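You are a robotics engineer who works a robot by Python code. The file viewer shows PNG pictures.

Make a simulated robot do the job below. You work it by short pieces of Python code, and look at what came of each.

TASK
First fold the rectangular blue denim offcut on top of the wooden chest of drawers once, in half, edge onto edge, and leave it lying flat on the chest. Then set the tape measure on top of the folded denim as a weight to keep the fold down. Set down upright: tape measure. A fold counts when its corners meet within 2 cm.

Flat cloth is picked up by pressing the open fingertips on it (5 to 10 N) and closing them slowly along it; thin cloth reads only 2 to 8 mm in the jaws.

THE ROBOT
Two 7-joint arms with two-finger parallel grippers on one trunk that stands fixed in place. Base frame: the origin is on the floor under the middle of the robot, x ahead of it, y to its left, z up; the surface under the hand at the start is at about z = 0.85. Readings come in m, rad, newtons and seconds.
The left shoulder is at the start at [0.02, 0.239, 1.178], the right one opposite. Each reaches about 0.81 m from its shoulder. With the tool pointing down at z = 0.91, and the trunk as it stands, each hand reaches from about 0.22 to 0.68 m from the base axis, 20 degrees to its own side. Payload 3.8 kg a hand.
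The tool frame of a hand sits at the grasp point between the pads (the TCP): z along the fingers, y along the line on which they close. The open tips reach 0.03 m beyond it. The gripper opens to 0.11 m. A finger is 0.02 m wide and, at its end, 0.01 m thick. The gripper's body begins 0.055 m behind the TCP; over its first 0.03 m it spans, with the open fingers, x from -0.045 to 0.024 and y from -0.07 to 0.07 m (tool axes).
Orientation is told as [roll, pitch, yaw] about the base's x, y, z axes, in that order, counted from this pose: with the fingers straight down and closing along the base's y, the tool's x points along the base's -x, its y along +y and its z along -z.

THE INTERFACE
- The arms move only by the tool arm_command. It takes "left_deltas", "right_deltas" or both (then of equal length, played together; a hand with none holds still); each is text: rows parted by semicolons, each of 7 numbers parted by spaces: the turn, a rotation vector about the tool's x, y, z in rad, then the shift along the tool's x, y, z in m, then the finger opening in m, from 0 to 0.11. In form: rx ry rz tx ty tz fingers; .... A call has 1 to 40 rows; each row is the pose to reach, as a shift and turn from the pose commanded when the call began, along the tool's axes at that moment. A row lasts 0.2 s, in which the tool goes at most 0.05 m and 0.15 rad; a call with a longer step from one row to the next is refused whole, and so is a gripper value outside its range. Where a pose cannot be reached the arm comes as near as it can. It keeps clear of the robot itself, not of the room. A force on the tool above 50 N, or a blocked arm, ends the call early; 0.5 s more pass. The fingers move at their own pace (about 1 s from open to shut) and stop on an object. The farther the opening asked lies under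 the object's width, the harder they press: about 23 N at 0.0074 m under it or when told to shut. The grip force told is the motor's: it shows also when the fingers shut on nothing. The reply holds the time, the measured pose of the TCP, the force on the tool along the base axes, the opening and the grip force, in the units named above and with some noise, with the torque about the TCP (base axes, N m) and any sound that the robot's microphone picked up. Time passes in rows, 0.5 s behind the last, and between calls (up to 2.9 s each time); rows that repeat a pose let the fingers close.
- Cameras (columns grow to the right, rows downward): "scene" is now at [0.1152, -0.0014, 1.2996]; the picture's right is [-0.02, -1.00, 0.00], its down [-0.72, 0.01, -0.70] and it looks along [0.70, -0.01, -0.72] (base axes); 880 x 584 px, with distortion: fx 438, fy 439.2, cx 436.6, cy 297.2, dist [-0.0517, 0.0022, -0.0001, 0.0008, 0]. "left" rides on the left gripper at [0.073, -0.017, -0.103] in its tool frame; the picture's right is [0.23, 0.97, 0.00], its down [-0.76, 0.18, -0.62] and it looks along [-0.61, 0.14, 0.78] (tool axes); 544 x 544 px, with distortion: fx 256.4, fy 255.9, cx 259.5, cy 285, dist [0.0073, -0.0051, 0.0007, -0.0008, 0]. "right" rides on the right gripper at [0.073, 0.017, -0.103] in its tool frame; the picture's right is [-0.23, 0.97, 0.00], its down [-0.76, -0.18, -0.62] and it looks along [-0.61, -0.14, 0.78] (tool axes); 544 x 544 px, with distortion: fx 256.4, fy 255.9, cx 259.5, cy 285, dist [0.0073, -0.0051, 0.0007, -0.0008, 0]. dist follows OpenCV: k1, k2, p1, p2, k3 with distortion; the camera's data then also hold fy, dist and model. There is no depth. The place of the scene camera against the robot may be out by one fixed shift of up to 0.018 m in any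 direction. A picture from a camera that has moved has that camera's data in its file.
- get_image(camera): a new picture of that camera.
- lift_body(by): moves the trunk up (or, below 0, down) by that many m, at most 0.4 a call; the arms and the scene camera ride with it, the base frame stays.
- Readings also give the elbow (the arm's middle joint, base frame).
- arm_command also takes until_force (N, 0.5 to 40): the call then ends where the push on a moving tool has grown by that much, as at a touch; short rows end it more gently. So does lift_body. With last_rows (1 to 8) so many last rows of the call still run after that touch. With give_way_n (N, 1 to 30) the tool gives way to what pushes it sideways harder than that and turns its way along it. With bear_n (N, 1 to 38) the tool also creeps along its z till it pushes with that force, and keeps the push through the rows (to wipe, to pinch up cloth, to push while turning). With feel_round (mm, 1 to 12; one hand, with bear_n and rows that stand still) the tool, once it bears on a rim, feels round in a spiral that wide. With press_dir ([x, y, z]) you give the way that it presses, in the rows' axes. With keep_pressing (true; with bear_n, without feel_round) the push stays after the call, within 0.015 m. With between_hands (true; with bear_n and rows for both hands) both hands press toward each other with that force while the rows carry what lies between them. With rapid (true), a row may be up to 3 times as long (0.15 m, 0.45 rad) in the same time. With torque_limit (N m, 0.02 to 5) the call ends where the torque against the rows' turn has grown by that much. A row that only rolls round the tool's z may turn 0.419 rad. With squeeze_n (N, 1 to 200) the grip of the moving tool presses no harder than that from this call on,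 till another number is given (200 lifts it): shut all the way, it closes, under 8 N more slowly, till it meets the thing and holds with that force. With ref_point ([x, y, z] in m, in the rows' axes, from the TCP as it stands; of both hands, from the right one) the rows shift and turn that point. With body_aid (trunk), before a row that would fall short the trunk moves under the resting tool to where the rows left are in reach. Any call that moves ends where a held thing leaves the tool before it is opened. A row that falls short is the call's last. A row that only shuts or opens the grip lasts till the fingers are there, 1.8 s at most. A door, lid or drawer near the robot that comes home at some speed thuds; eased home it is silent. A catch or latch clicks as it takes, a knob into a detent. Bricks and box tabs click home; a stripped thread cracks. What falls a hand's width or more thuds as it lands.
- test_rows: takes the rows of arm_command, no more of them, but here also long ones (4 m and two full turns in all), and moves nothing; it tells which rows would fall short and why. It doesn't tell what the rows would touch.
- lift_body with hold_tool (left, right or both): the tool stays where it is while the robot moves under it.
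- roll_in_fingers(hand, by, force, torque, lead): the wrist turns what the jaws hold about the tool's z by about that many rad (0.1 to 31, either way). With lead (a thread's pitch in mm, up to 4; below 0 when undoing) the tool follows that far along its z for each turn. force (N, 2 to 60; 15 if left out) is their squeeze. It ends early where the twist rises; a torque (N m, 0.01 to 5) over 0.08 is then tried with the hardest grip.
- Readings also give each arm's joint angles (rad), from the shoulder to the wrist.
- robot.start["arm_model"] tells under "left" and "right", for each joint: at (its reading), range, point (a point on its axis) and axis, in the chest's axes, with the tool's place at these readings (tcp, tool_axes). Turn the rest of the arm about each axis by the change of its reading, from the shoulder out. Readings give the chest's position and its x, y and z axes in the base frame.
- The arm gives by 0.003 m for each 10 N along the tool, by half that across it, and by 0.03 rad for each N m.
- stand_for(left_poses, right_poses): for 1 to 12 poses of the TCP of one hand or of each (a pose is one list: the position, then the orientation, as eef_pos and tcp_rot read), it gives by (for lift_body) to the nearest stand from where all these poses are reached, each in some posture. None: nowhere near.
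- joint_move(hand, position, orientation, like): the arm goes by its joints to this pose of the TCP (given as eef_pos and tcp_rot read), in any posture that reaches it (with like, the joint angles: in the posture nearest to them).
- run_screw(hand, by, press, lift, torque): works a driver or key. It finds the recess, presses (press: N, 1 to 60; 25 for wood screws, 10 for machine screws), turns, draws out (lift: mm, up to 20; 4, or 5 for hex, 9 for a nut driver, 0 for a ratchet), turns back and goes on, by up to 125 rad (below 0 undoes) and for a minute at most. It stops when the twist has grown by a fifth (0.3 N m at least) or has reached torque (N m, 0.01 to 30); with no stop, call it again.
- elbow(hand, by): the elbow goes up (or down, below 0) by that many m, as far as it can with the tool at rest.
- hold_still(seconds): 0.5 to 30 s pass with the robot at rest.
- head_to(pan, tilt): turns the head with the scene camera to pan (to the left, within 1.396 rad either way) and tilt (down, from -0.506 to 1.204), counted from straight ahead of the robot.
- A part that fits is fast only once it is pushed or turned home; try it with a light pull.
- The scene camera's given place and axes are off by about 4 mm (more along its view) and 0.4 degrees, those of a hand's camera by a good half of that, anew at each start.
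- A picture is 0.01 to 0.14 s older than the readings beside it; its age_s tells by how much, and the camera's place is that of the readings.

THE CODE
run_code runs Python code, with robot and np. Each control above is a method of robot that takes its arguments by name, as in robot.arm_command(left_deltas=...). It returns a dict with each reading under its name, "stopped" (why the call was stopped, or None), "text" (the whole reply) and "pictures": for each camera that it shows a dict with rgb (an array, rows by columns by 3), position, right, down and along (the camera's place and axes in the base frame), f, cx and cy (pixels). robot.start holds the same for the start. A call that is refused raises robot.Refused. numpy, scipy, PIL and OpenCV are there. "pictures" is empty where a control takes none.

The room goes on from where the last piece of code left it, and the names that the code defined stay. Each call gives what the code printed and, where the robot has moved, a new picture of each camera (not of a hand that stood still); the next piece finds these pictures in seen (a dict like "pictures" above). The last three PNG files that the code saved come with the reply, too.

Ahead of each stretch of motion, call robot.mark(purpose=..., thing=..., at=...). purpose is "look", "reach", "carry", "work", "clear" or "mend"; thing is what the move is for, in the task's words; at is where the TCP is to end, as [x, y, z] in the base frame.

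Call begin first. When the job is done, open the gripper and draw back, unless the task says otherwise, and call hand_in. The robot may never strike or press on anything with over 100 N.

Request:
begin()

```text
The code runs in /workdir/runs/start0.
t: 0.0
left_eef_pos: [0.5252, 0.0879, 1.0503]
left_tcp_rot: [-0.002, -0.001, 0.003]
left_force: [-0.2, -0.1, -0.2]
left_torque: [-0.01, 0.03, 0.0]
left_finger_gap: 0.1098
left_gripper_force: 0.0
left_joint angles: [1.384, 0.246, -1.042, 1.29, 1.239, -1.97, 0.929]
left_elbow: [0.335, 0.2899, 1.1328]
right_eef_pos: [0.4554, -0.375, 1.0835]
right_tcp_rot: [0.0, -0.001, 0.001]
right_force: [-0.7, 0.2, -0.2]
right_torque: [0.01, 0.01, 0.0]
right_finger_gap: 0.1099
right_gripper_force: 0.1
right_joint angles: [1.335, 1.004, -0.937, 1.641, -1.677, 2.011, -2.567]
right_elbow: [0.2103, -0.4971, 1.1506]
trunk travel left (down, up): [-0.275, 0.295]
chest position: [0.0012, -0.0001, 1.1777]
chest axes: [[1.0, 0.0, 0.0], [0.0, 1.0, 0.0], [0.0, 0.0, 1.0]]
head pan, tilt: [-0.016, 0.798]
at 0 s; pictures: scene, right, left
```

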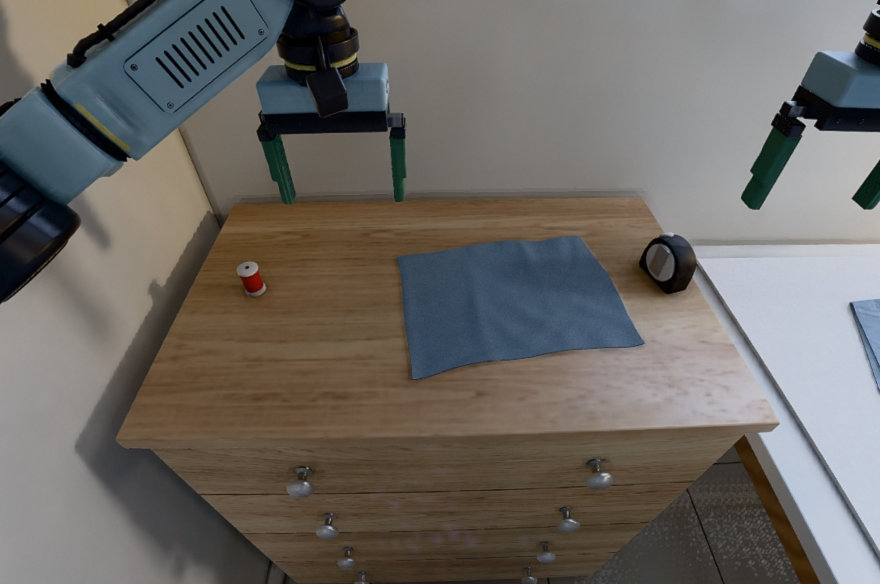

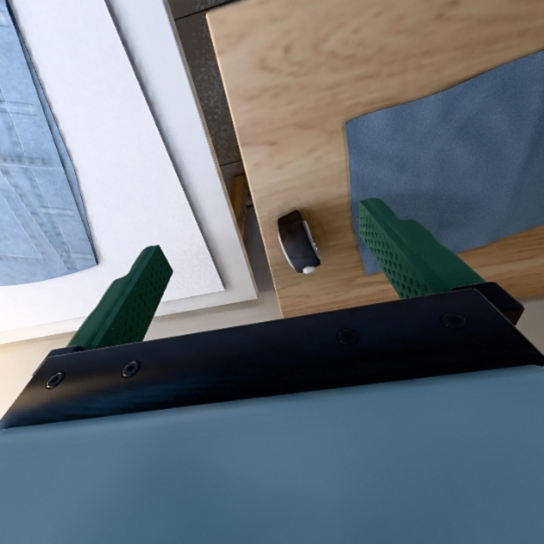

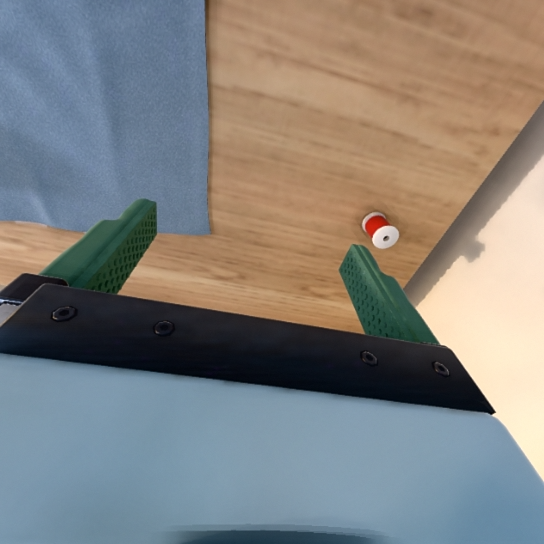

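```python
import cv2, json
from PIL import Image
print(robot.start.keys())
P=robot.start['pictures']
for k,v in P.items():
    print(k,{a:(b if a!='rgb' else b.shape) for a,b in v.items()})
print(robot.start['arm_model'])
def crop(p,box,s,name):
    im=Image.fromarray(p['rgb']).crop(box)
    im=im.resize((im.width*s,im.height*s),Image.BICUBIC); im.save(name)
crop(P['scene'],(380,210,720,400),4,'a.png')
crop(P['right'],(240,80,440,300),5,'b.png')
crop(P['left'],(0,0,272,272),4,'c.png')
```

```text
dict_keys(['stopped', 'text', 't', 'left_eef_pos', 'left_tcp_rot', 'left_force', 'left_torque', 'left_finger_gap', 'left_gripper_force', 'left_joint angles', 'left_elbow', 'right_eef_pos', 'right_tcp_rot', 'right_force', 'right_torque', 'right_finger_gap', 'right_gripper_force', 'right_joint angles', 'right_elbow', 'trunk travel left (down, up)', 'chest position', 'chest axes', 'head pan, tilt', 'pictures', 'arm_model'])
scene {'position': array([ 0.1152, -0.0014,  1.2996]), 'right': array([-0.0153, -0.9999,  0.    ]), 'down': array([-0.7153,  0.011 , -0.6987]), 'along': array([ 0.6986, -0.0107, -0.7154]), 'f': 438.0, 'cx': 436.6, 'cy': 297.2, 'fy': 439.2, 'dist': array([-0.0517,  0.0022, -0.0001,  0.0008,  0.    ]), 'model': 'radial', 'age_s': 0.105, 'rgb': (584, 880, 3)}
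right {'position': array([ 0.3824, -0.3576,  1.187 ]), 'right': array([ 2.264e-01,  9.741e-01, -8.000e-04]), 'down': array([ 0.7621, -0.1767,  0.6229]), 'along': array([ 0.6066, -0.1416, -0.7823]), 'f': 256.4, 'cx': 259.5, 'cy': 285.0, 'fy': 255.9, 'dist': array([ 0.0073, -0.0051,  0.0007, -0.0008,  0.    ]), 'model': 'radial', 'age_s': 0.1, 'rgb': (544, 544, 3)}
left {'position': array([0.4513, 0.0706, 1.1534]), 'right': array([-0.2299,  0.9733, -0.0015]), 'down': array([0.7626, 0.1811, 0.6211]), 'along': array([ 0.6047,  0.1416, -0.7837]), 'f': 256.4, 'cx': 259.5, 'cy': 285.0, 'fy': 255.9, 'dist': array([ 0.0073, -0.0051,  0.0007, -0.0008,  0.    ]), 'model': 'radial', 'age_s': 0.089, 'rgb': (544, 544, 3)}
{'left': {'at': [1.38352, 0.24574, -1.04126, 1.28962, 1.23883, -1.97065, 0.92834], 'range': [[-1.15192, 2.96706], [-0.40143, 2.56563], [-2.56563, 2.56563], [0.03491, 2.51327], [-2.86234, 2.86234], [-2.00713, 2.00713], [-3.00197, 3.00197]], 'point': [[0.02, 0.1698, 0.0], [0.02, 0.2388, 0.0], [0.1122, 0.2623, -0.0175], [0.3361, 0.2925, -0.0447], [0.4134, 0.2361, -0.0166], [0.5253, 0.087, 0.0622], [0.5253, 0.087, 0.0072]], 'axis': [[0.0, -1.0, 0.0], [0.1862, 0.0, 0.9825], [-0.953, -0.2432, 0.1806], [-0.0401, -0.4899, -0.8709], [-0.5529, 0.7368, -0.3891], [-0.7999, -0.6001, 0.0002], [0.0003, 0.0, 1.0]], 'slides': [False, False, False, False, False, False, False], 'tcp': [0.5252, 0.087, -0.1278], 'tool_axes': [[-1.0, -0.0013, 0.0003], [-0.0013, 1.0, 0.0], [-0.0003, 0.0, -1.0]]}, 'right': {'at': [1.33535, 1.00269, -0.93707, 1.64113, -1.67726, 2.00992, -2.56755], 'range': [[-1.15192, 2.96706], [-0.40143, 2.56563], [-2.56563, 2.56563], [0.03491, 2.51327], [-2.86234, 2.86234], [-2.00713, 2.00713], [-3.00197, 3.00197]], 'point': [[0.02, -0.1698, 0.0], [0.02, -0.2388, 0.0], [0.0706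, -0.3203, -0.0121], [0.2123, -0.4977, -0.0281], [0.3018, -0.4749, 0.0095], [0.4556, -0.3754, 0.0956], [0.4556, -0.3754, 0.0406]], 'axis': [[0.0, -1.0, 0.0], [-0.2333, 0.0, -0.9724], [0.5232, -0.8429, -0.1255], [-0.2974, -0.3186, 0.9], [0.76, 0.4917, 0.4251], [-0.5431, 0.8397, -0.0002], [0.0001, -0.0002, -1.0]], 'slides': [False, False, False, False, False, False, False], 'tcp': [0.4556, -0.3754, -0.0944], 'tool_axes': [[-1.0, -0.0001, -0.0001], [-0.0001, 1.0, -0.0002], [0.0001, -0.0002, -1.0]]}}
at 0 s; pictures: a.png, b.png, c.png
```

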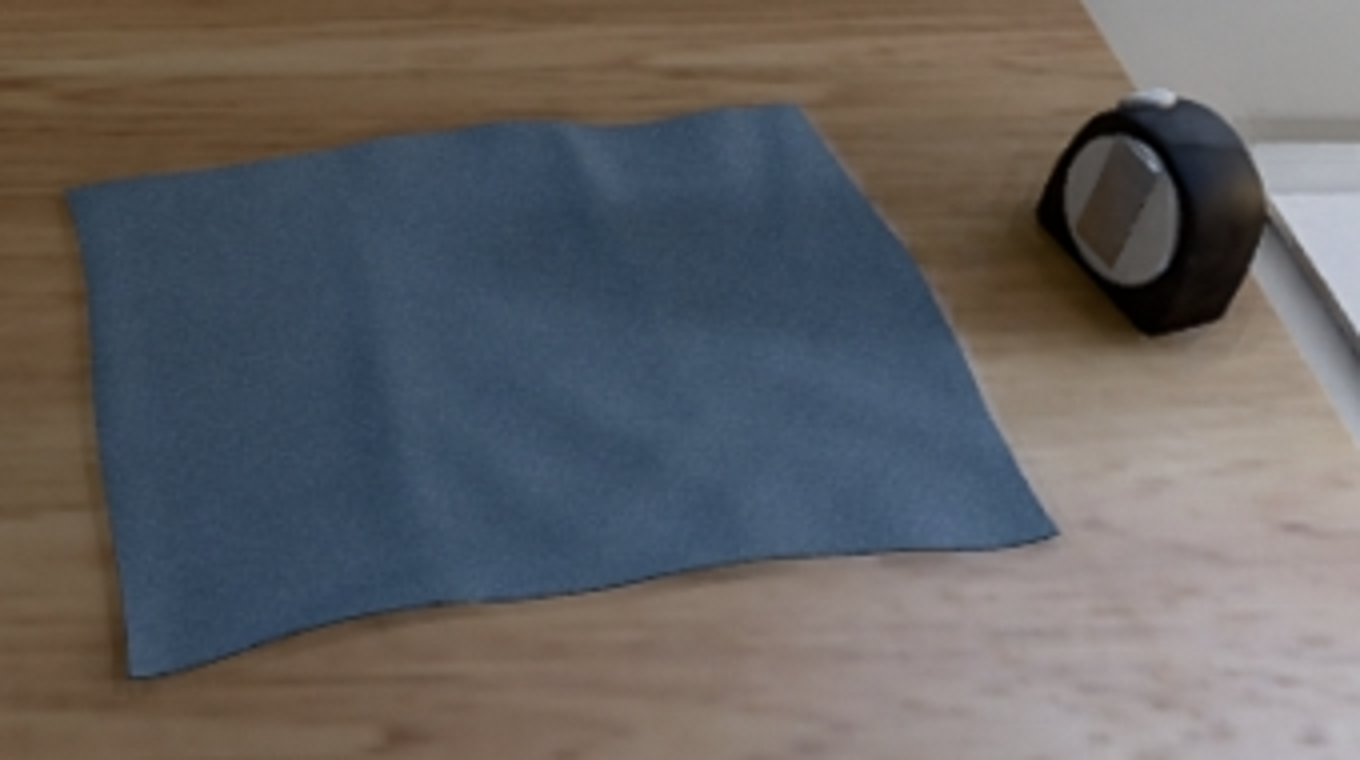

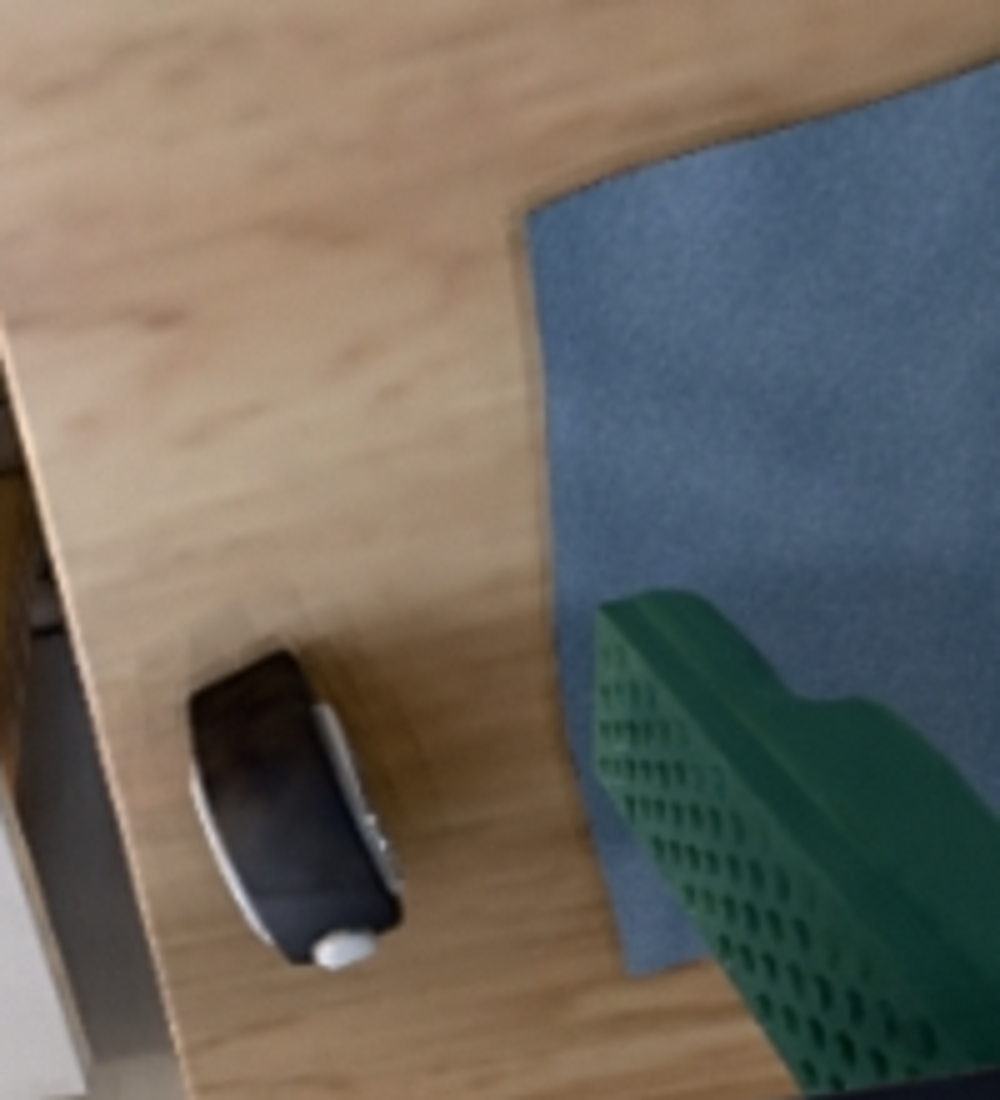

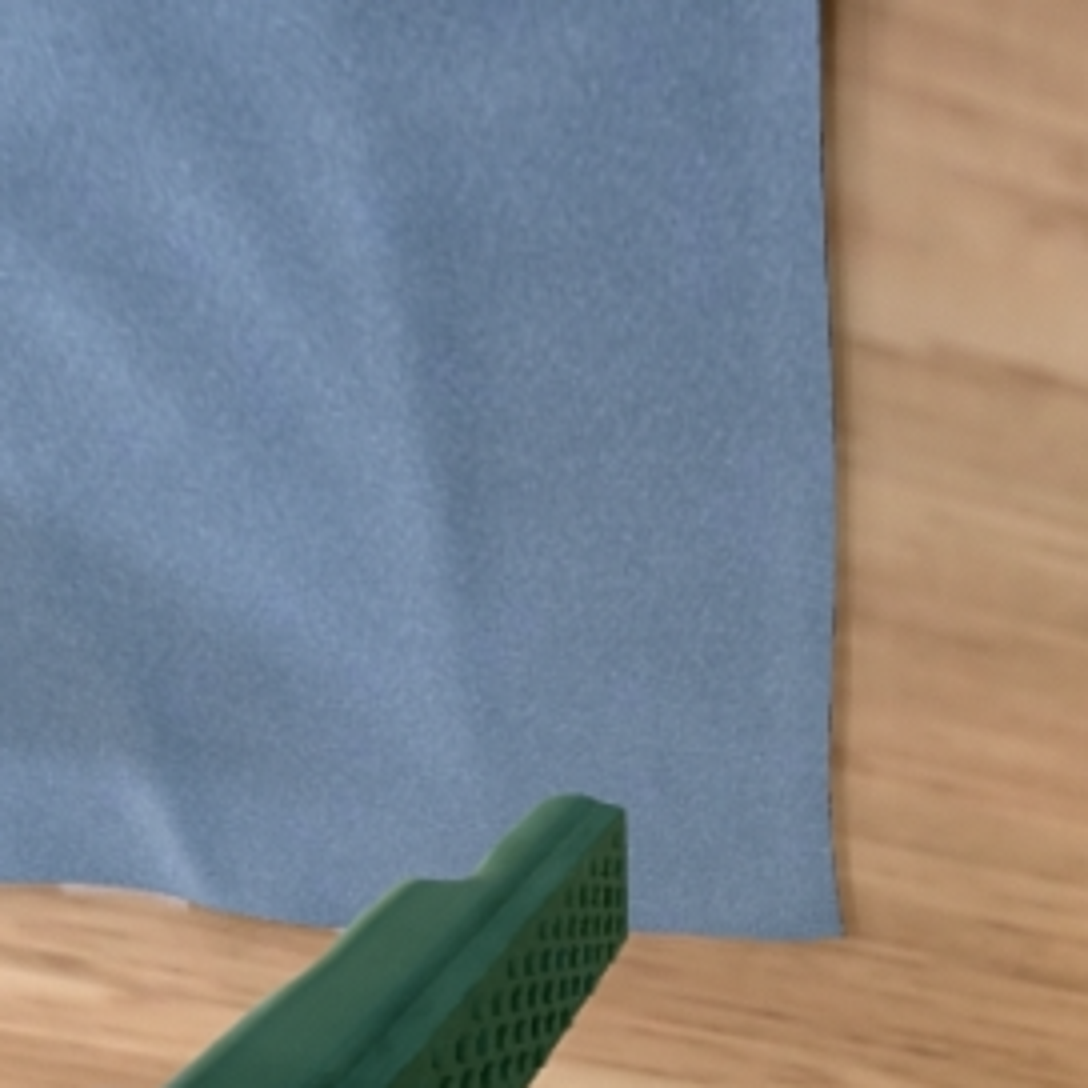

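```python
def K(p): return np.array([[p['f'],0,p['cx']],[0,p.get('fy',p['f']),p['cy']],[0,0,1.]])
def ray(p,u,v):
    xy=cv2.undistortPoints(np.array([[[u,v]]],float),K(p),np.array(p['dist'],float))[0,0]
    d=xy[0]*np.array(p['right'])+xy[1]*np.array(p['down'])+np.array(p['along'])
    return np.array(p['position'],float),d/np.linalg.norm(d)
def onz(p,u,v,z):
    o,d=ray(p,u,v); return o+d*(z-o[2])/d[2]
def tri(*obs):
    A=np.zeros((3,3));b=np.zeros(3);R=[]
    for p,u,v in obs:
        o,d=ray(p,u,v);M=np.eye(3)-np.outer(d,d);A+=M;b+=M@o;R.append((o,M))
    x=np.linalg.solve(A,b)
    return x,[float(np.linalg.norm(M@(x-o))) for o,M in R]
def proj(p,X):
    X=np.atleast_2d(X)-np.array(p['position'])
    c=np.stack([X@np.array(p['right']),X@np.array(p['down']),X@np.array(p['along'])],1)
    uv,_=cv2.projectPoints(c,np.zeros(3),np.zeros(3),K(p),np.array(p['dist'],float))
    return uv[:,0]
np.set_printoptions(precision=4,suppress=True)
S,Rr,L=P['scene'],P['right'],P['left']
sc=lambda x,y:(380+x/4-.5,210+y/4-.5)
rc=lambda x,y:(240+x/5-.5,80+y/5-.5)
lc=lambda x,y:(x/4-.5,y/4-.5)
C={'FL':sc(66,190),'FR':sc(800,104),'NR':sc(1060,534),'NL':sc(130,679)}
for k,v in C.items(): print(k,onz(S,*v,0.85))
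print('FL',tri((S,*C['FL']),(L,*lc(845,937))),onz(L,*lc(845,937),.85))
print('FR',tri((S,*C['FR']),(Rr,*rc(628,978))),onz(Rr,*rc(628,978),.85))
print('NR',tri((S,*C['NR']),(Rr,*rc(527,213))),onz(Rr,*rc(527,213),.85))
print('chest NR',tri((S,779,423),(Rr,206,13)))
for uv in [(116,440),(779,423),(641,197),(235,204)]: print(onz(S,*uv,.85))
print('button',tri((S,*sc(1150,97)),(Rr,*rc(345,950))))
print('spool top',tri((S,247,268),(L,385.5,237.5)))
print('tape base', onz(S,*sc(1152,335),.85),onz(S,*sc(1222,315),.85),onz(S,*sc(1036,217),.85),onz(Rr,*rc(288,650),.85),onz(Rr,*rc(190,697),.85))
```

```text
FL [0.6436 0.0546 0.85  ]
FR [ 0.6946 -0.2495  0.85  ]
NR [ 0.466  -0.2803  0.85  ]
NL [0.4157 0.0239 0.85  ]
FL (array([0.5929, 0.0485, 0.8935]), [0.0007237248138584608, 0.0007237248138583717]) [0.617 0.044 0.85 ]
FR (array([ 0.6665, -0.2439,  0.8599]), [0.010123007246184373, 0.010123007246184387]) [ 0.6624 -0.2463  0.85  ]
NR (array([ 0.443 , -0.2723,  0.8683]), [0.008763052348971326, 0.00876305234897144]) [ 0.4387 -0.2732  0.85  ]
chest NR (array([ 0.332 , -0.3877,  0.8693]), [0.006230098503250762, 0.0062300985032507205])
[0.3369 0.3545 0.85  ]
[ 0.3459 -0.3997  0.85  ]
[ 0.8107 -0.3959  0.85  ]
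[0.7993 0.3599 0.85  ]
button (array([ 0.5876, -0.3351,  0.924 ]), [0.010348019130918627, 0.010348019130918679])
spool top (array([0.5468, 0.2366, 0.9124]), [0.007521089033735801, 0.007521089033735801])
tape base [ 0.5571 -0.347   0.85  ] [ 0.5671 -0.3779  0.85  ] [ 0.6225 -0.3257  0.85  ] [ 0.5271 -0.339   0.85  ] [ 0.5345 -0.3674  0.85  ]
at 0 s; pictures: none, as the robot has not moved
```

```python
def mark_img(p,box,s,pts,name):
    im=np.array(Image.fromarray(p['rgb']).crop(box).resize(((box[2]-box[0])*s,(box[3]-box[1])*s),Image.BICUBIC))
    for u,v in pts:
        cv2.circle(im,(int(round((u+.5-box[0])*s)),int(round((v+.5-box[1])*s))),3,(255,0,0),-1)
    Image.fromarray(im).save(name)
def tips(pos,gap):
    out=[]
    for sy in (1,-1):
        for dx in(-.01,.01):
            for t in (0,.01):
                out.append(np.array(pos)+[dx,sy*(gap/2+t),-.03])
    return np.array(out)
tl=tips(robot.start['left_eef_pos'],.1098);tr=tips(robot.start['right_eef_pos'],.1099)
print(proj(S,tl),proj(S,tr))
mark_img(S,(250,130,430,230),7,proj(S,tl),'a.png')
mark_img(S,(720,130,880,230),7,proj(S,tr),'b.png')
mark_img(L,(100,170,420,330),4,proj(L,tl),'c.png')
```

```text
[[299.8487 215.6172]
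 [290.8274 215.7585]
 [303.4941 205.2688]
 [294.7262 205.4095]
 [399.6432 214.3029]
 [408.7673 214.2052]
 [400.4402 203.9771]
 [409.3016 203.8828]] [[761.7796 226.7708]
 [752.0544 226.7415]
 [751.2029 214.5974]
 [741.7463 214.5496]
 [864.4689 227.3488]
 [873.4018 227.4236]
 [851.3076 215.4013]
 [860.0404 215.4987]]
at 0 s; pictures: a.png, b.png, c.png
```

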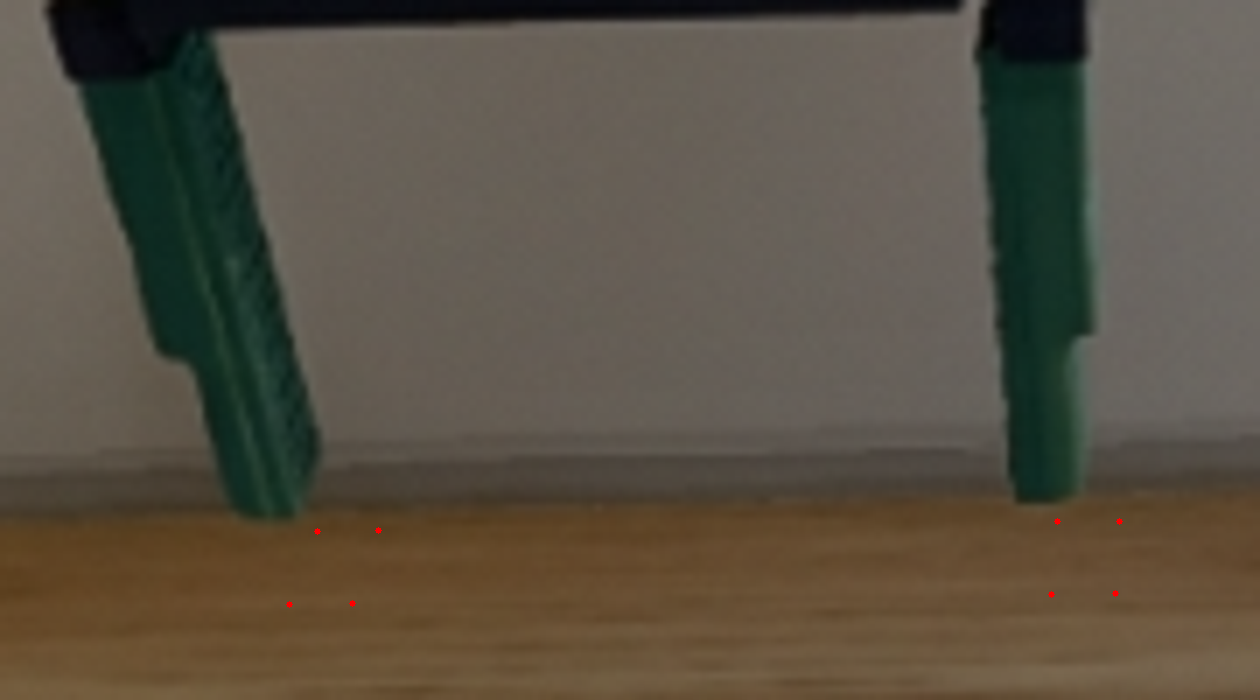

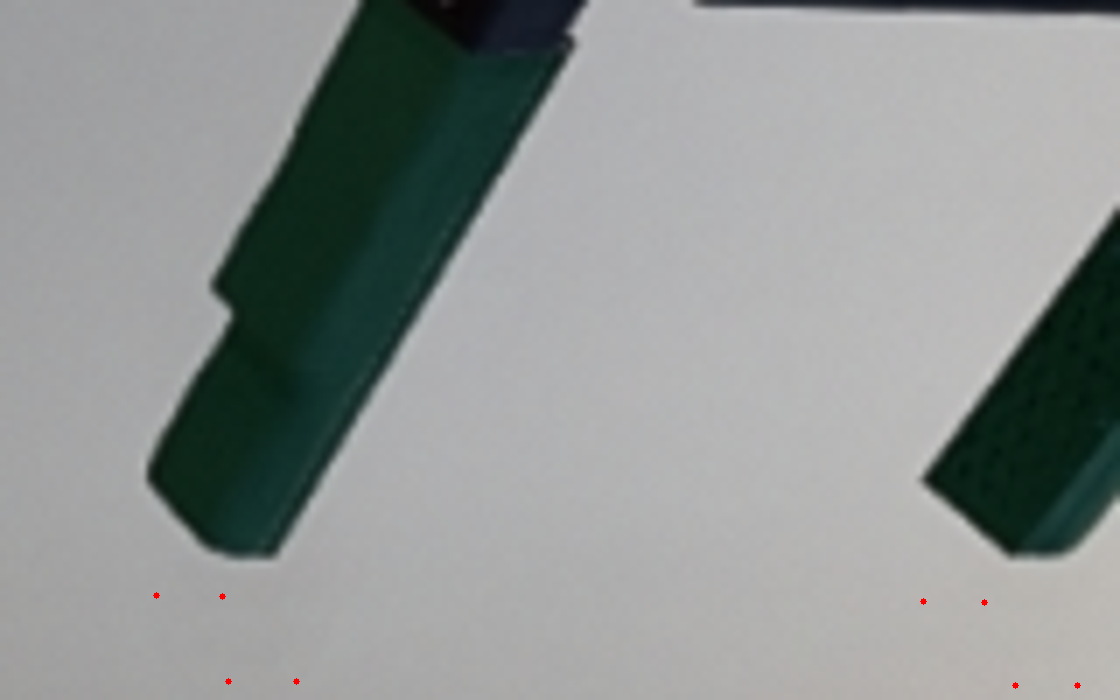

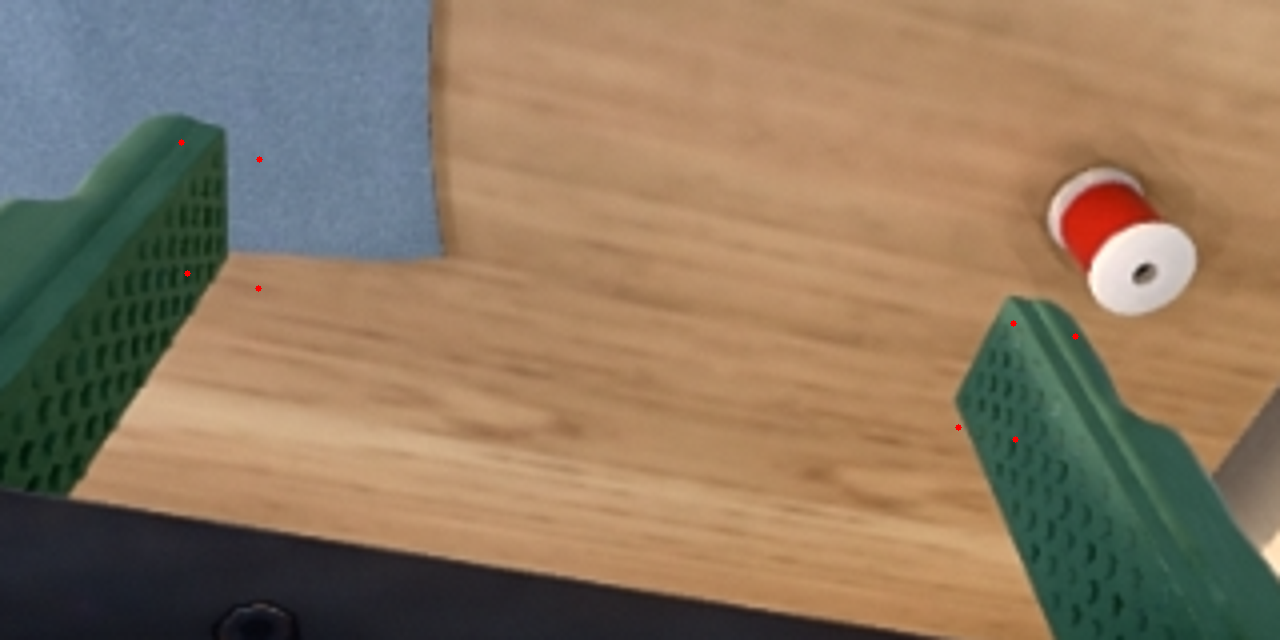

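```python
from scipy.optimize import least_squares
from scipy.spatial.transform import Rotation as Rot
def adj(p,dp,dr):
    q=dict(p);Rm=Rot.from_rotvec(dr).as_matrix()
    q['position']=np.array(p['position'])+dp
    for k in('right','down','along'): q[k]=Rm@np.array(p[k])
    return q
a7=lambda x,y:(250+x/7-.5,130+y/7-.5); b7=lambda x,y:(720+x/7-.5,130+y/7-.5); c4=lambda x,y:(100+x/4-.5,170+y/4-.5)
known=[('S',tl[0],a7(298,519)),('S',tl[2],a7(321,450)),('S',tl[4],a7(1016,502)),
       ('S',tr[0],b7(277,556)),('S',tr[4],b7(1012,556)),('S',tr[6],b7(922,480)),
       ('L',tl[4],c4(225,128)),('L',tl[6],c4(228,252)),('L',tl[0],c4(1010,296)),('L',tl[2],c4(957,400)),
       ('R',tr[0],rc(598,606)),('R',tr[2],rc(596,770)),('R',tr[4],(158.5,245)),('R',tr[6],(173,271))]
shared=[('FL',[('S',C['FL']),('L',lc(845,937))],0.003),('FR',[('S',C['FR']),('R',rc(628,978))],0.003),('NR',[('S',C['NR']),('R',rc(527,213))],0.003),
        ('ch',[('S',(779,423)),('R',(206,13))],0.0),('btn',[('S',sc(1150,97)),('R',rc(345,950))],None),('sp',[('S',(247,268)),('L',(385.5,237.5))],None),
        ('tb1',[('S',sc(1152,335)),('R',rc(288,650))],0.002),('tb2',[('S',sc(1222,315)),('R',rc(190,697))],0.002)]
x0=np.r_[np.zeros(18),0.85,np.concatenate([tri(*[({'S':S,'L':L,'R':Rr}[c],*uv) for c,uv in o])[0] for _,o,_ in shared])]
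def cams(x): return {'S':adj(S,x[0:3],x[3:6]),'L':adj(L,x[6:9],x[9:12]),'R':adj(Rr,x[12:15],x[15:18])}
def res(x):
    c=cams(x);r=[]
    for k,X,uv in known: r+=list((proj(c[k],X)[0]-uv)/1.5)
    for i,(n,o,h) in enumerate(shared):
        X=x[19+3*i:22+3*i]
        for k,uv in o: r+=list((proj(c[k],X)[0]-uv)/1.0)
        if h is not None: r.append((X[2]-x[18]-h)/.002)
    r+=list(x[0:3]/.012)+list(x[3:6]/.006)+list(x[6:9]/.002)+list(x[9:12]/.004)+list(x[12:15]/.002)+list(x[15:18]/.004)+[(x[18]-.85)/.01]
    return np.array(r)
sol=least_squares(res,x0);x=sol.x
print(x[:18].reshape(6,3),x[18]);print(np.round(sol.fun,1))
for i,s in enumerate(shared): print(s[0],x[19+3*i:22+3*i])
cc=cams(x);Sx=cc['S'];CAL=x.copy()
for k,v in C.items(): print(k,onz(Sx,*v,x[18]+.003))
```

```text
[[-0.0042 -0.0054 -0.0114]
 [ 0.0059  0.0057 -0.0062]
 [ 0.0043  0.0031 -0.0011]
 [ 0.0018 -0.0018 -0.0004]
 [ 0.0047 -0.0005 -0.0044]
 [ 0.0019 -0.0044 -0.0007]] 0.8483326825868501
[ 0.2 -0.2  0.6 -0.5 -0.9 -0.1  0.4  0.1 -0.2  0.1 -0.6 -0.4  0.8 -0.7
  0.7  1.1 -0.3 -0.2 -0.9  0.7 -1.  -0.3 -0.9  0.8  0.7 -1.   1.1  0.1
 -0.4 -0.3 -0.3 -0.2 -0.3  0.3 -0.2  0.3 -0.1 -0.4 -0.   0.3  0.   0.2
  0.2  0.4 -0.2  0.3 -0.  -0.4  0.1  0.3  0.2  0.3  0.2  0.1  0.2  0.1
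 -0.1  0.2 -0.1  0.1  0.2 -0.2  0.8 -0.1  0.5  0.6 -0.4 -0.4 -1.   1.
  1.  -1.   2.1  1.5 -0.6  0.5 -0.5 -0.1  2.4 -0.3 -2.2  0.5 -1.1 -0.2
 -0.2]
FL [0.6206 0.0474 0.8508]
FR [ 0.6656 -0.2472  0.8506]
NR [ 0.4442 -0.2746  0.8518]
ch [ 0.3305 -0.3934  0.8475]
btn [ 0.5894 -0.3393  0.9109]
sp [0.5589 0.2464 0.8888]
tb1 [ 0.5316 -0.3394  0.8507]
tb2 [ 0.5389 -0.3676  0.8515]
FL [0.6192 0.0467 0.8513]
FR [ 0.664  -0.2462  0.8513]
NR [ 0.4449 -0.2751  0.8513]
NL [0.3996 0.0185 0.8513]
at 0 s; pictures: none, as the robot has not moved
```

```python
def fixS(p): return adj(p,CAL[0:3],CAL[3:6])
def rect(p,z=0.851,xr=(0.33,0.72),yr=(-0.42,0.12),s=2400,grid=True,gain=1.0):
    xs=np.arange(xr[1],xr[0],-1/s);ys=np.arange(yr[1],yr[0],-1/s)
    X,Y=np.meshgrid(xs,ys,indexing='ij')
    W=np.stack([X.ravel(),Y.ravel(),np.full(X.size,z)],1)-np.array(p['position'])
    a=W@np.array(p['right']);b=W@np.array(p['down']);c=W@np.array(p['along'])
    a/=c;b/=c;k1,k2,p1,p2,k3=p['dist'];r2=a*a+b*b;f=1+k1*r2+k2*r2*r2
    u=(a*f+2*p1*a*b+p2*(r2+2*a*a))*p['f']+p['cx'];v=(b*f+p1*(r2+2*b*b)+2*p2*a*b)*p['fy']+p['cy']
    u[c<=0]=-10
    im=cv2.remap(p['rgb'],u.reshape(X.shape).astype('f4'),v.reshape(X.shape).astype('f4'),cv2.INTER_CUBIC)
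    im=np.clip(im*gain,0,255).astype('u1')
    if grid:
        ov=im.copy()
        for gx in np.arange(np.ceil(xr[0]/.05)*.05,xr[1],.05):
            r=int((xr[1]-gx)*s);cv2.line(ov,(0,r),(im.shape[1],r),(255,255,0),1);cv2.putText(im,'%.2f'%gx,(2,r-2),0,.5,(255,255,0),1);cv2.putText(ov,'%.2f'%gx,(2,r-2),0,.5,(255,255,0),1)
        for gy in np.arange(np.ceil(yr[0]/.05)*.05,yr[1],.05):
            r=int((yr[1]-gy)*s);cv2.line(ov,(r,0),(r,im.shape[0]),(255,255,0),1);cv2.putText(im,'%.2f'%gy,(r+2,14),0,.5,(255,255,0),1);cv2.putText(ov,'%.2f'%gy,(r+2,14),0,.5,(255,255,0),1)
        im=cv2.addWeighted(im,.7,ov,.3,0)
    return im
Image.fromarray(rect(Sx,gain=1.6)).save('a.png')
Image.fromarray(rect(cc['R'],gain=1.3)).save('b.png')
Image.fromarray(rect(cc['L'],gain=1.1)).save('c.png')
```

```text
at 0 s; pictures: a.png, b.png, c.png
```

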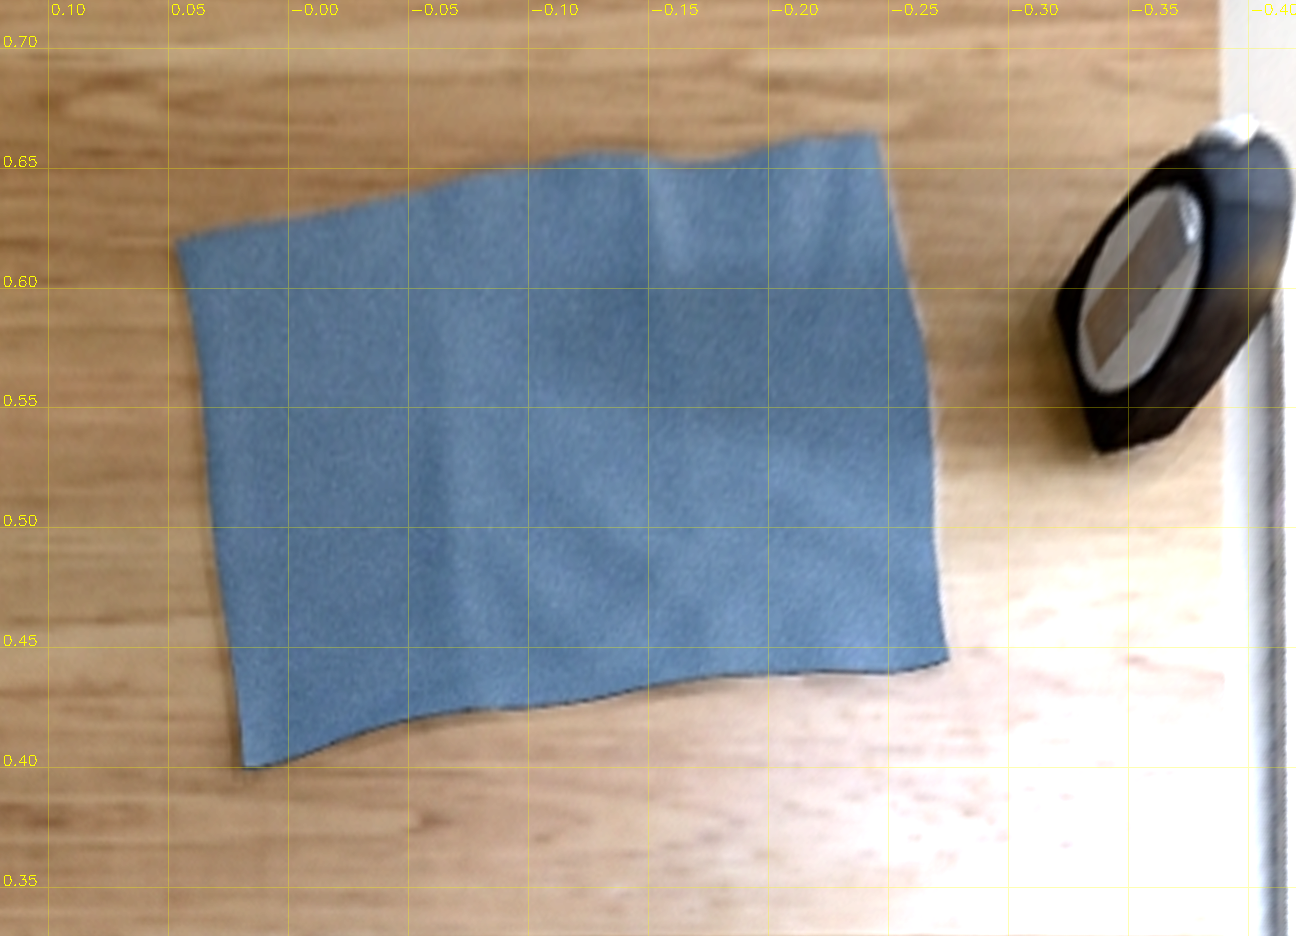

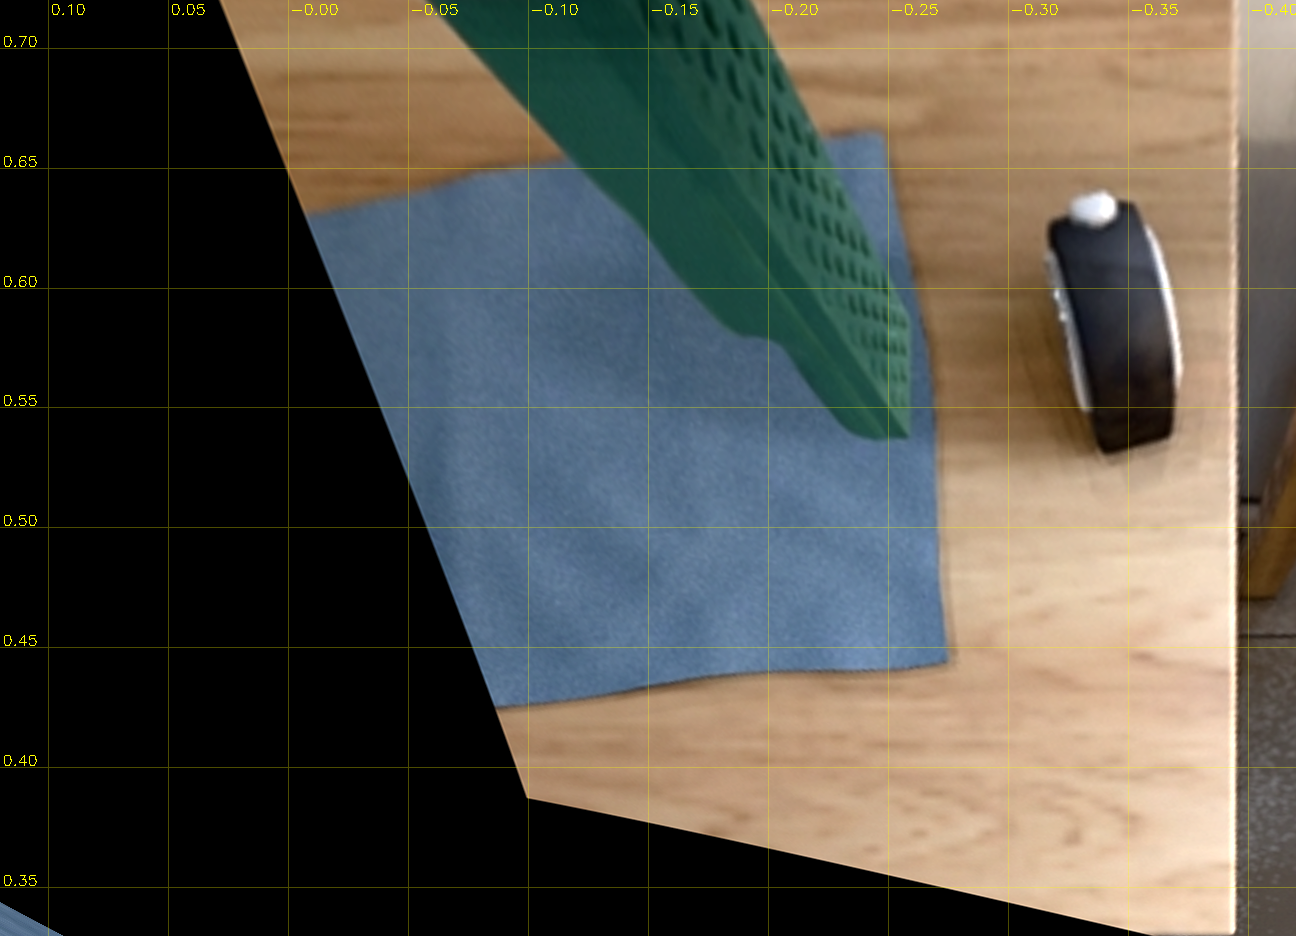

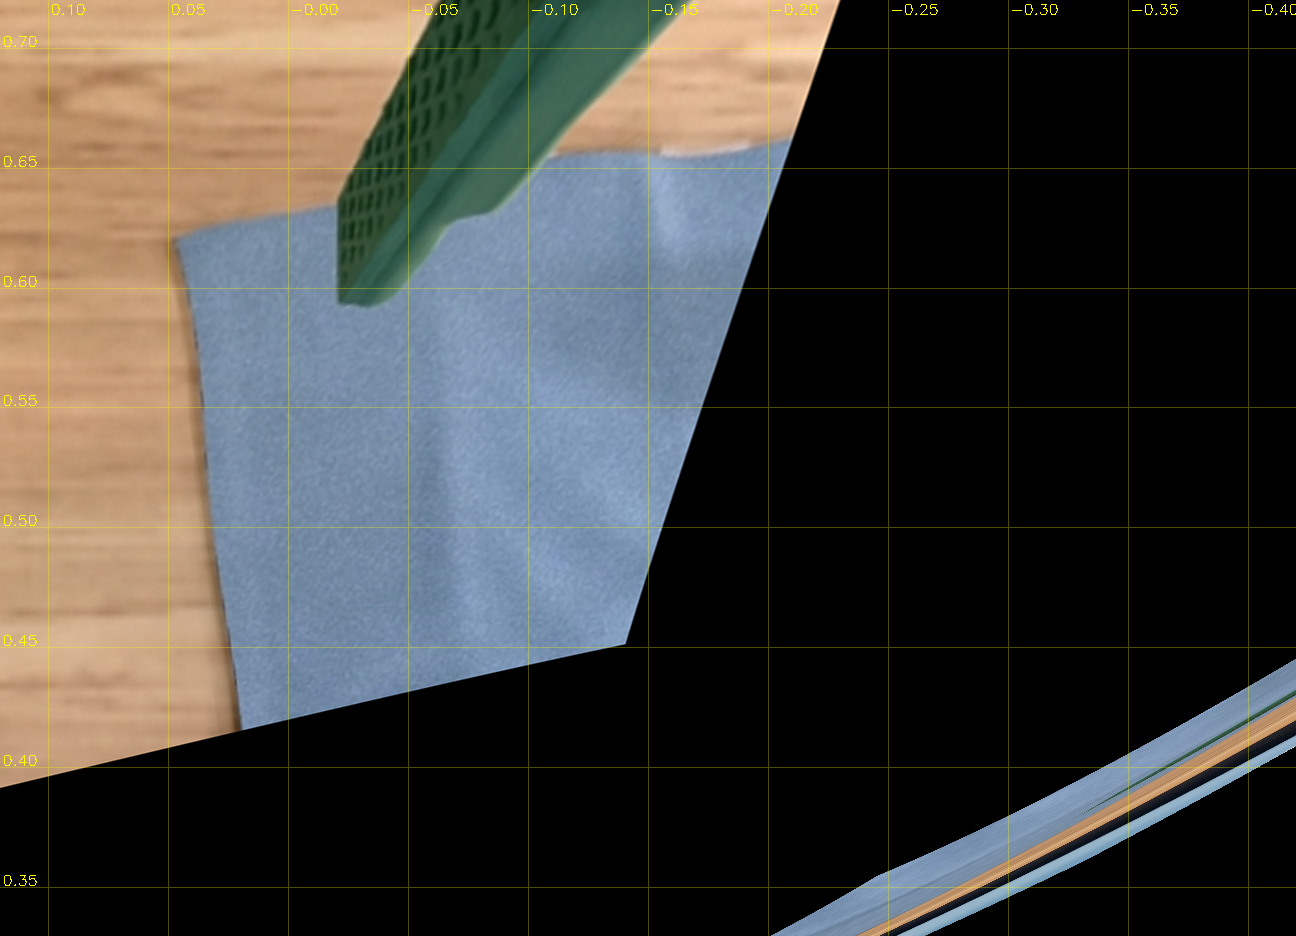

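```python
R0=np.diag([-1.,1,-1])
def Rtool(rpy): return Rot.from_euler('xyz',rpy).as_matrix()@R0
def rpy_of(Rm): return Rot.from_matrix(Rm@R0.T).as_euler('xyz')
def Rax(a,deg): a=np.array(a,float);return Rot.from_rotvec(a/np.linalg.norm(a)*np.radians(deg)).as_matrix()
cmd={h:(np.array(robot.start[h+'_eef_pos']),Rtool(robot.start[h+'_tcp_rot'])) for h in('left','right')}
def rows(h,poses,base=None):
    p0,Rm0=base or cmd[h];out=[]
    for p,Rm,g in poses:
        rv=Rot.from_matrix(Rm0.T@Rm).as_rotvec();t=Rm0.T@(np.array(p)-p0)
        out.append(' '.join('%.5f'%a for a in [*rv,*t,g]))
    return '; '.join(out)
ZT=0.849
Cn={k:onz(Sx,*v,.851) for k,v in C.items()}
u=(Cn['FL']-Cn['NL']+Cn['FR']-Cn['NR']);u/=np.linalg.norm(u);v=np.cross([0,0,1],u);ez=np.array([0,0,1.])
yaw0=np.degrees(np.arctan2(u[1],u[0]));print(u,v,yaw0)
def tipPose(tip,Rm,g): return (np.array(tip)-0.03*Rm[:,2],Rm,g)
# option A, right edge onto left edge; right hand far, left hand near; dz emulates a lower trunk
def optA(pitch,roll_end,dz,ins=.03):
    out={}
    for h,c0,c1,sg in(('right','FR','FL',-1),('left','NR','NL',1)):
        a=Cn[c0]+sg*ins*u+.02*v;b=Cn[c1]+sg*ins*u-.02*v
        Rb=Rax(ez,yaw0)@Rax([0,1,0],-pitch)@R0
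        ps=[tipPose(a+ez*(.06+dz),Rb,.04),tipPose(a+ez*dz,Rb,.04)]
        for s in np.linspace(0,1,7)[1:]:
            t=a+(b-a)*(1-np.cos(np.pi*s))/2+ez*(.1*np.sin(np.pi*s)+dz+.015*s)
            ps.append(tipPose(t,Rax(u,-roll_end*s)@Rb,.0))
        out[h]=ps
    return out
for pitch,roll,dz in[(30,30,.1),(35,30,.14),(25,20,.11)]:
    o=optA(pitch,roll,dz)
    print(pitch,roll,dz,o['left'][-1][1][:,2])
    print(robot.test_rows(left_deltas=rows('left',o['left']),right_deltas=rows('right',o['right']))['text'])
```

```text
[0.9916 0.129  0.    ] [-0.129   0.9916  0.    ] 7.409704399016548
30 30 0.1 [ 0.5517 -0.3649 -0.75  ]
left hand would fall short: row 1, 2, 3 (row 1: joint 2 at its end (1 is at the shoulder); short by 0.059 m and 0.087 rad; another posture of the arm reaches the last pose; with body_aid the robot looks for a place from which the rows are in reach)
35 30 0.14 [ 0.6216 -0.3322 -0.7094]
left hand would fall short: row 1, 2, 3 (row 1: joint 2 at its end (1 is at the shoulder); short by 0.058 m and 0.105 rad; another posture of the arm reaches the last pose; with body_aid the robot looks for a place from which the rows are in reach)
25 20 0.11 [ 0.4591 -0.2529 -0.8517]
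left hand would fall short: row 1, 2, 3, 4, 5 (row 1: joint 2 at its end (1 is at the shoulder); short by 0.064 m and 0.087 rad; another posture of the arm reaches the last pose; with body_aid the robot looks for a place from which the rows are in reach)
at 0 s; pictures: scene
```

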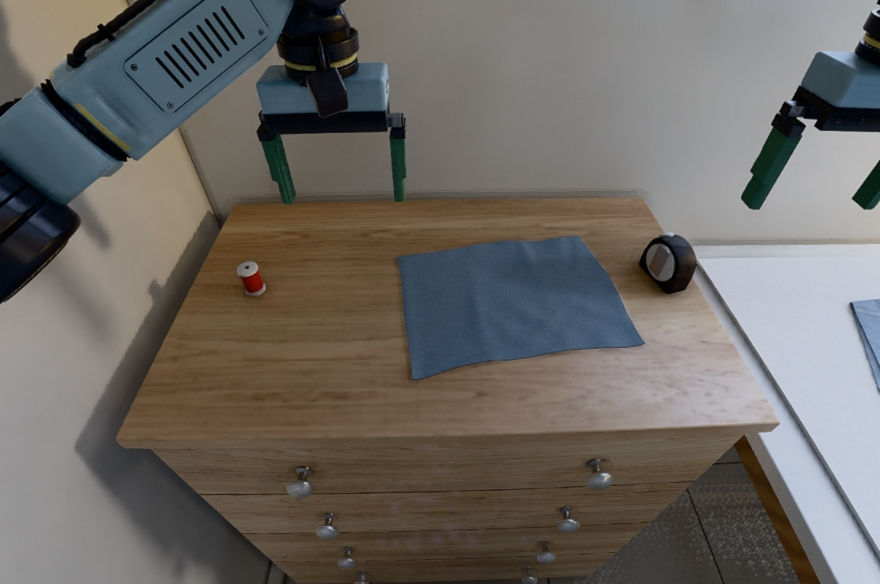

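```python
def optB(dz,tilt,yl=-90,yr=-90,ins=.025,e=.027):
    out={}
    for h,c0,c1,sg,yw in(('right','FR','NR',1,yr),('left','FL','NL',-1,yl)):
        a=Cn[c0]+sg*ins*v-e*u;b=Cn[c1]+sg*ins*v+e*u
        Rb=Rax(ez,yaw0+yw)@R0
        ps=[tipPose(a+ez*(.05+dz),Rb,.04),tipPose(a+ez*(dz-.004),Rb,.04)]
        for s in np.linspace(0,1,9)[1:]:
            t=a+(b-a)*(1-np.cos(np.pi*s))/2+ez*(.075*np.sin(np.pi*s)+dz+.015*s)
            ps.append(tipPose(t,Rax(v,-tilt*s)@Rb,.0))
        out[h]=ps
    return out
for dz,tilt,yl,yr in[(.0,45,-90,-90),(.06,45,-90,-90),(.08,45,-90,-90),(.10,45,-90,-90),(.08,45,-90,90),(.08,55,-90,-90),(.08,45,90,-90)]:
    o=optB(dz,tilt,yl,yr)
    print(dz,tilt,yl,yr,o['right'][1][0],o['left'][1][0],o['left'][-1][1][:,2])
    print('   ',robot.test_rows(left_deltas=rows('left',o['left']),right_deltas=rows('right',o['right']))['text'])
```

```text
0.0 45 -90 -90 [ 0.6344 -0.2251  0.877 ] [0.596  0.0184 0.877 ] [ 0.7012  0.0912 -0.7071]
    left hand would fall short: row 2 (row 2: the arm is stretched; short by 0.016 m and 0.0 rad; another posture of the arm reaches the last pose; with body_aid the robot looks for a place from which the rows are in reach)
0.06 45 -90 -90 [ 0.6344 -0.2251  0.937 ] [0.596  0.0184 0.937 ] [ 0.7012  0.0912 -0.7071]
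    every row is in reach
0.08 45 -90 -90 [ 0.6344 -0.2251  0.957 ] [0.596  0.0184 0.957 ] [ 0.7012  0.0912 -0.7071]
    every row is in reach
0.1 45 -90 -90 [ 0.6344 -0.2251  0.977 ] [0.596  0.0184 0.977 ] [ 0.7012  0.0912 -0.7071]
    every row is in reach
0.08 45 -90 90 [ 0.6344 -0.2251  0.957 ] [0.596  0.0184 0.957 ] [ 0.7012  0.0912 -0.7071]
    right hand would fall short: row 1, 2, 3, 4, 5, 6, 7, 8, 9, 10 (row 1: joint 7 at its end (1 is at the shoulder); short by 0.18 m and 1.257 rad; another posture of the arm reaches the last pose; with body_aid the robot looks for a place from which the rows are in reach)
0.08 55 -90 -90 [ 0.6344 -0.2251  0.957 ] [0.596  0.0184 0.957 ] [ 0.8123  0.1056 -0.5736]
    every row is in reach
0.08 45 90 -90 [ 0.6344 -0.2251  0.957 ] [0.596  0.0184 0.957 ] [ 0.7012  0.0912 -0.7071]
    left hand would fall short: row 8, 9, 10 (row 8: joint 6, 7 at its end (1 is at the shoulder); short by 0.012 m and 0.035 rad; another posture of the arm reaches the last pose; with body_aid the robot looks for a place from which the rows are in reach)
at 0 s; pictures: scene
```

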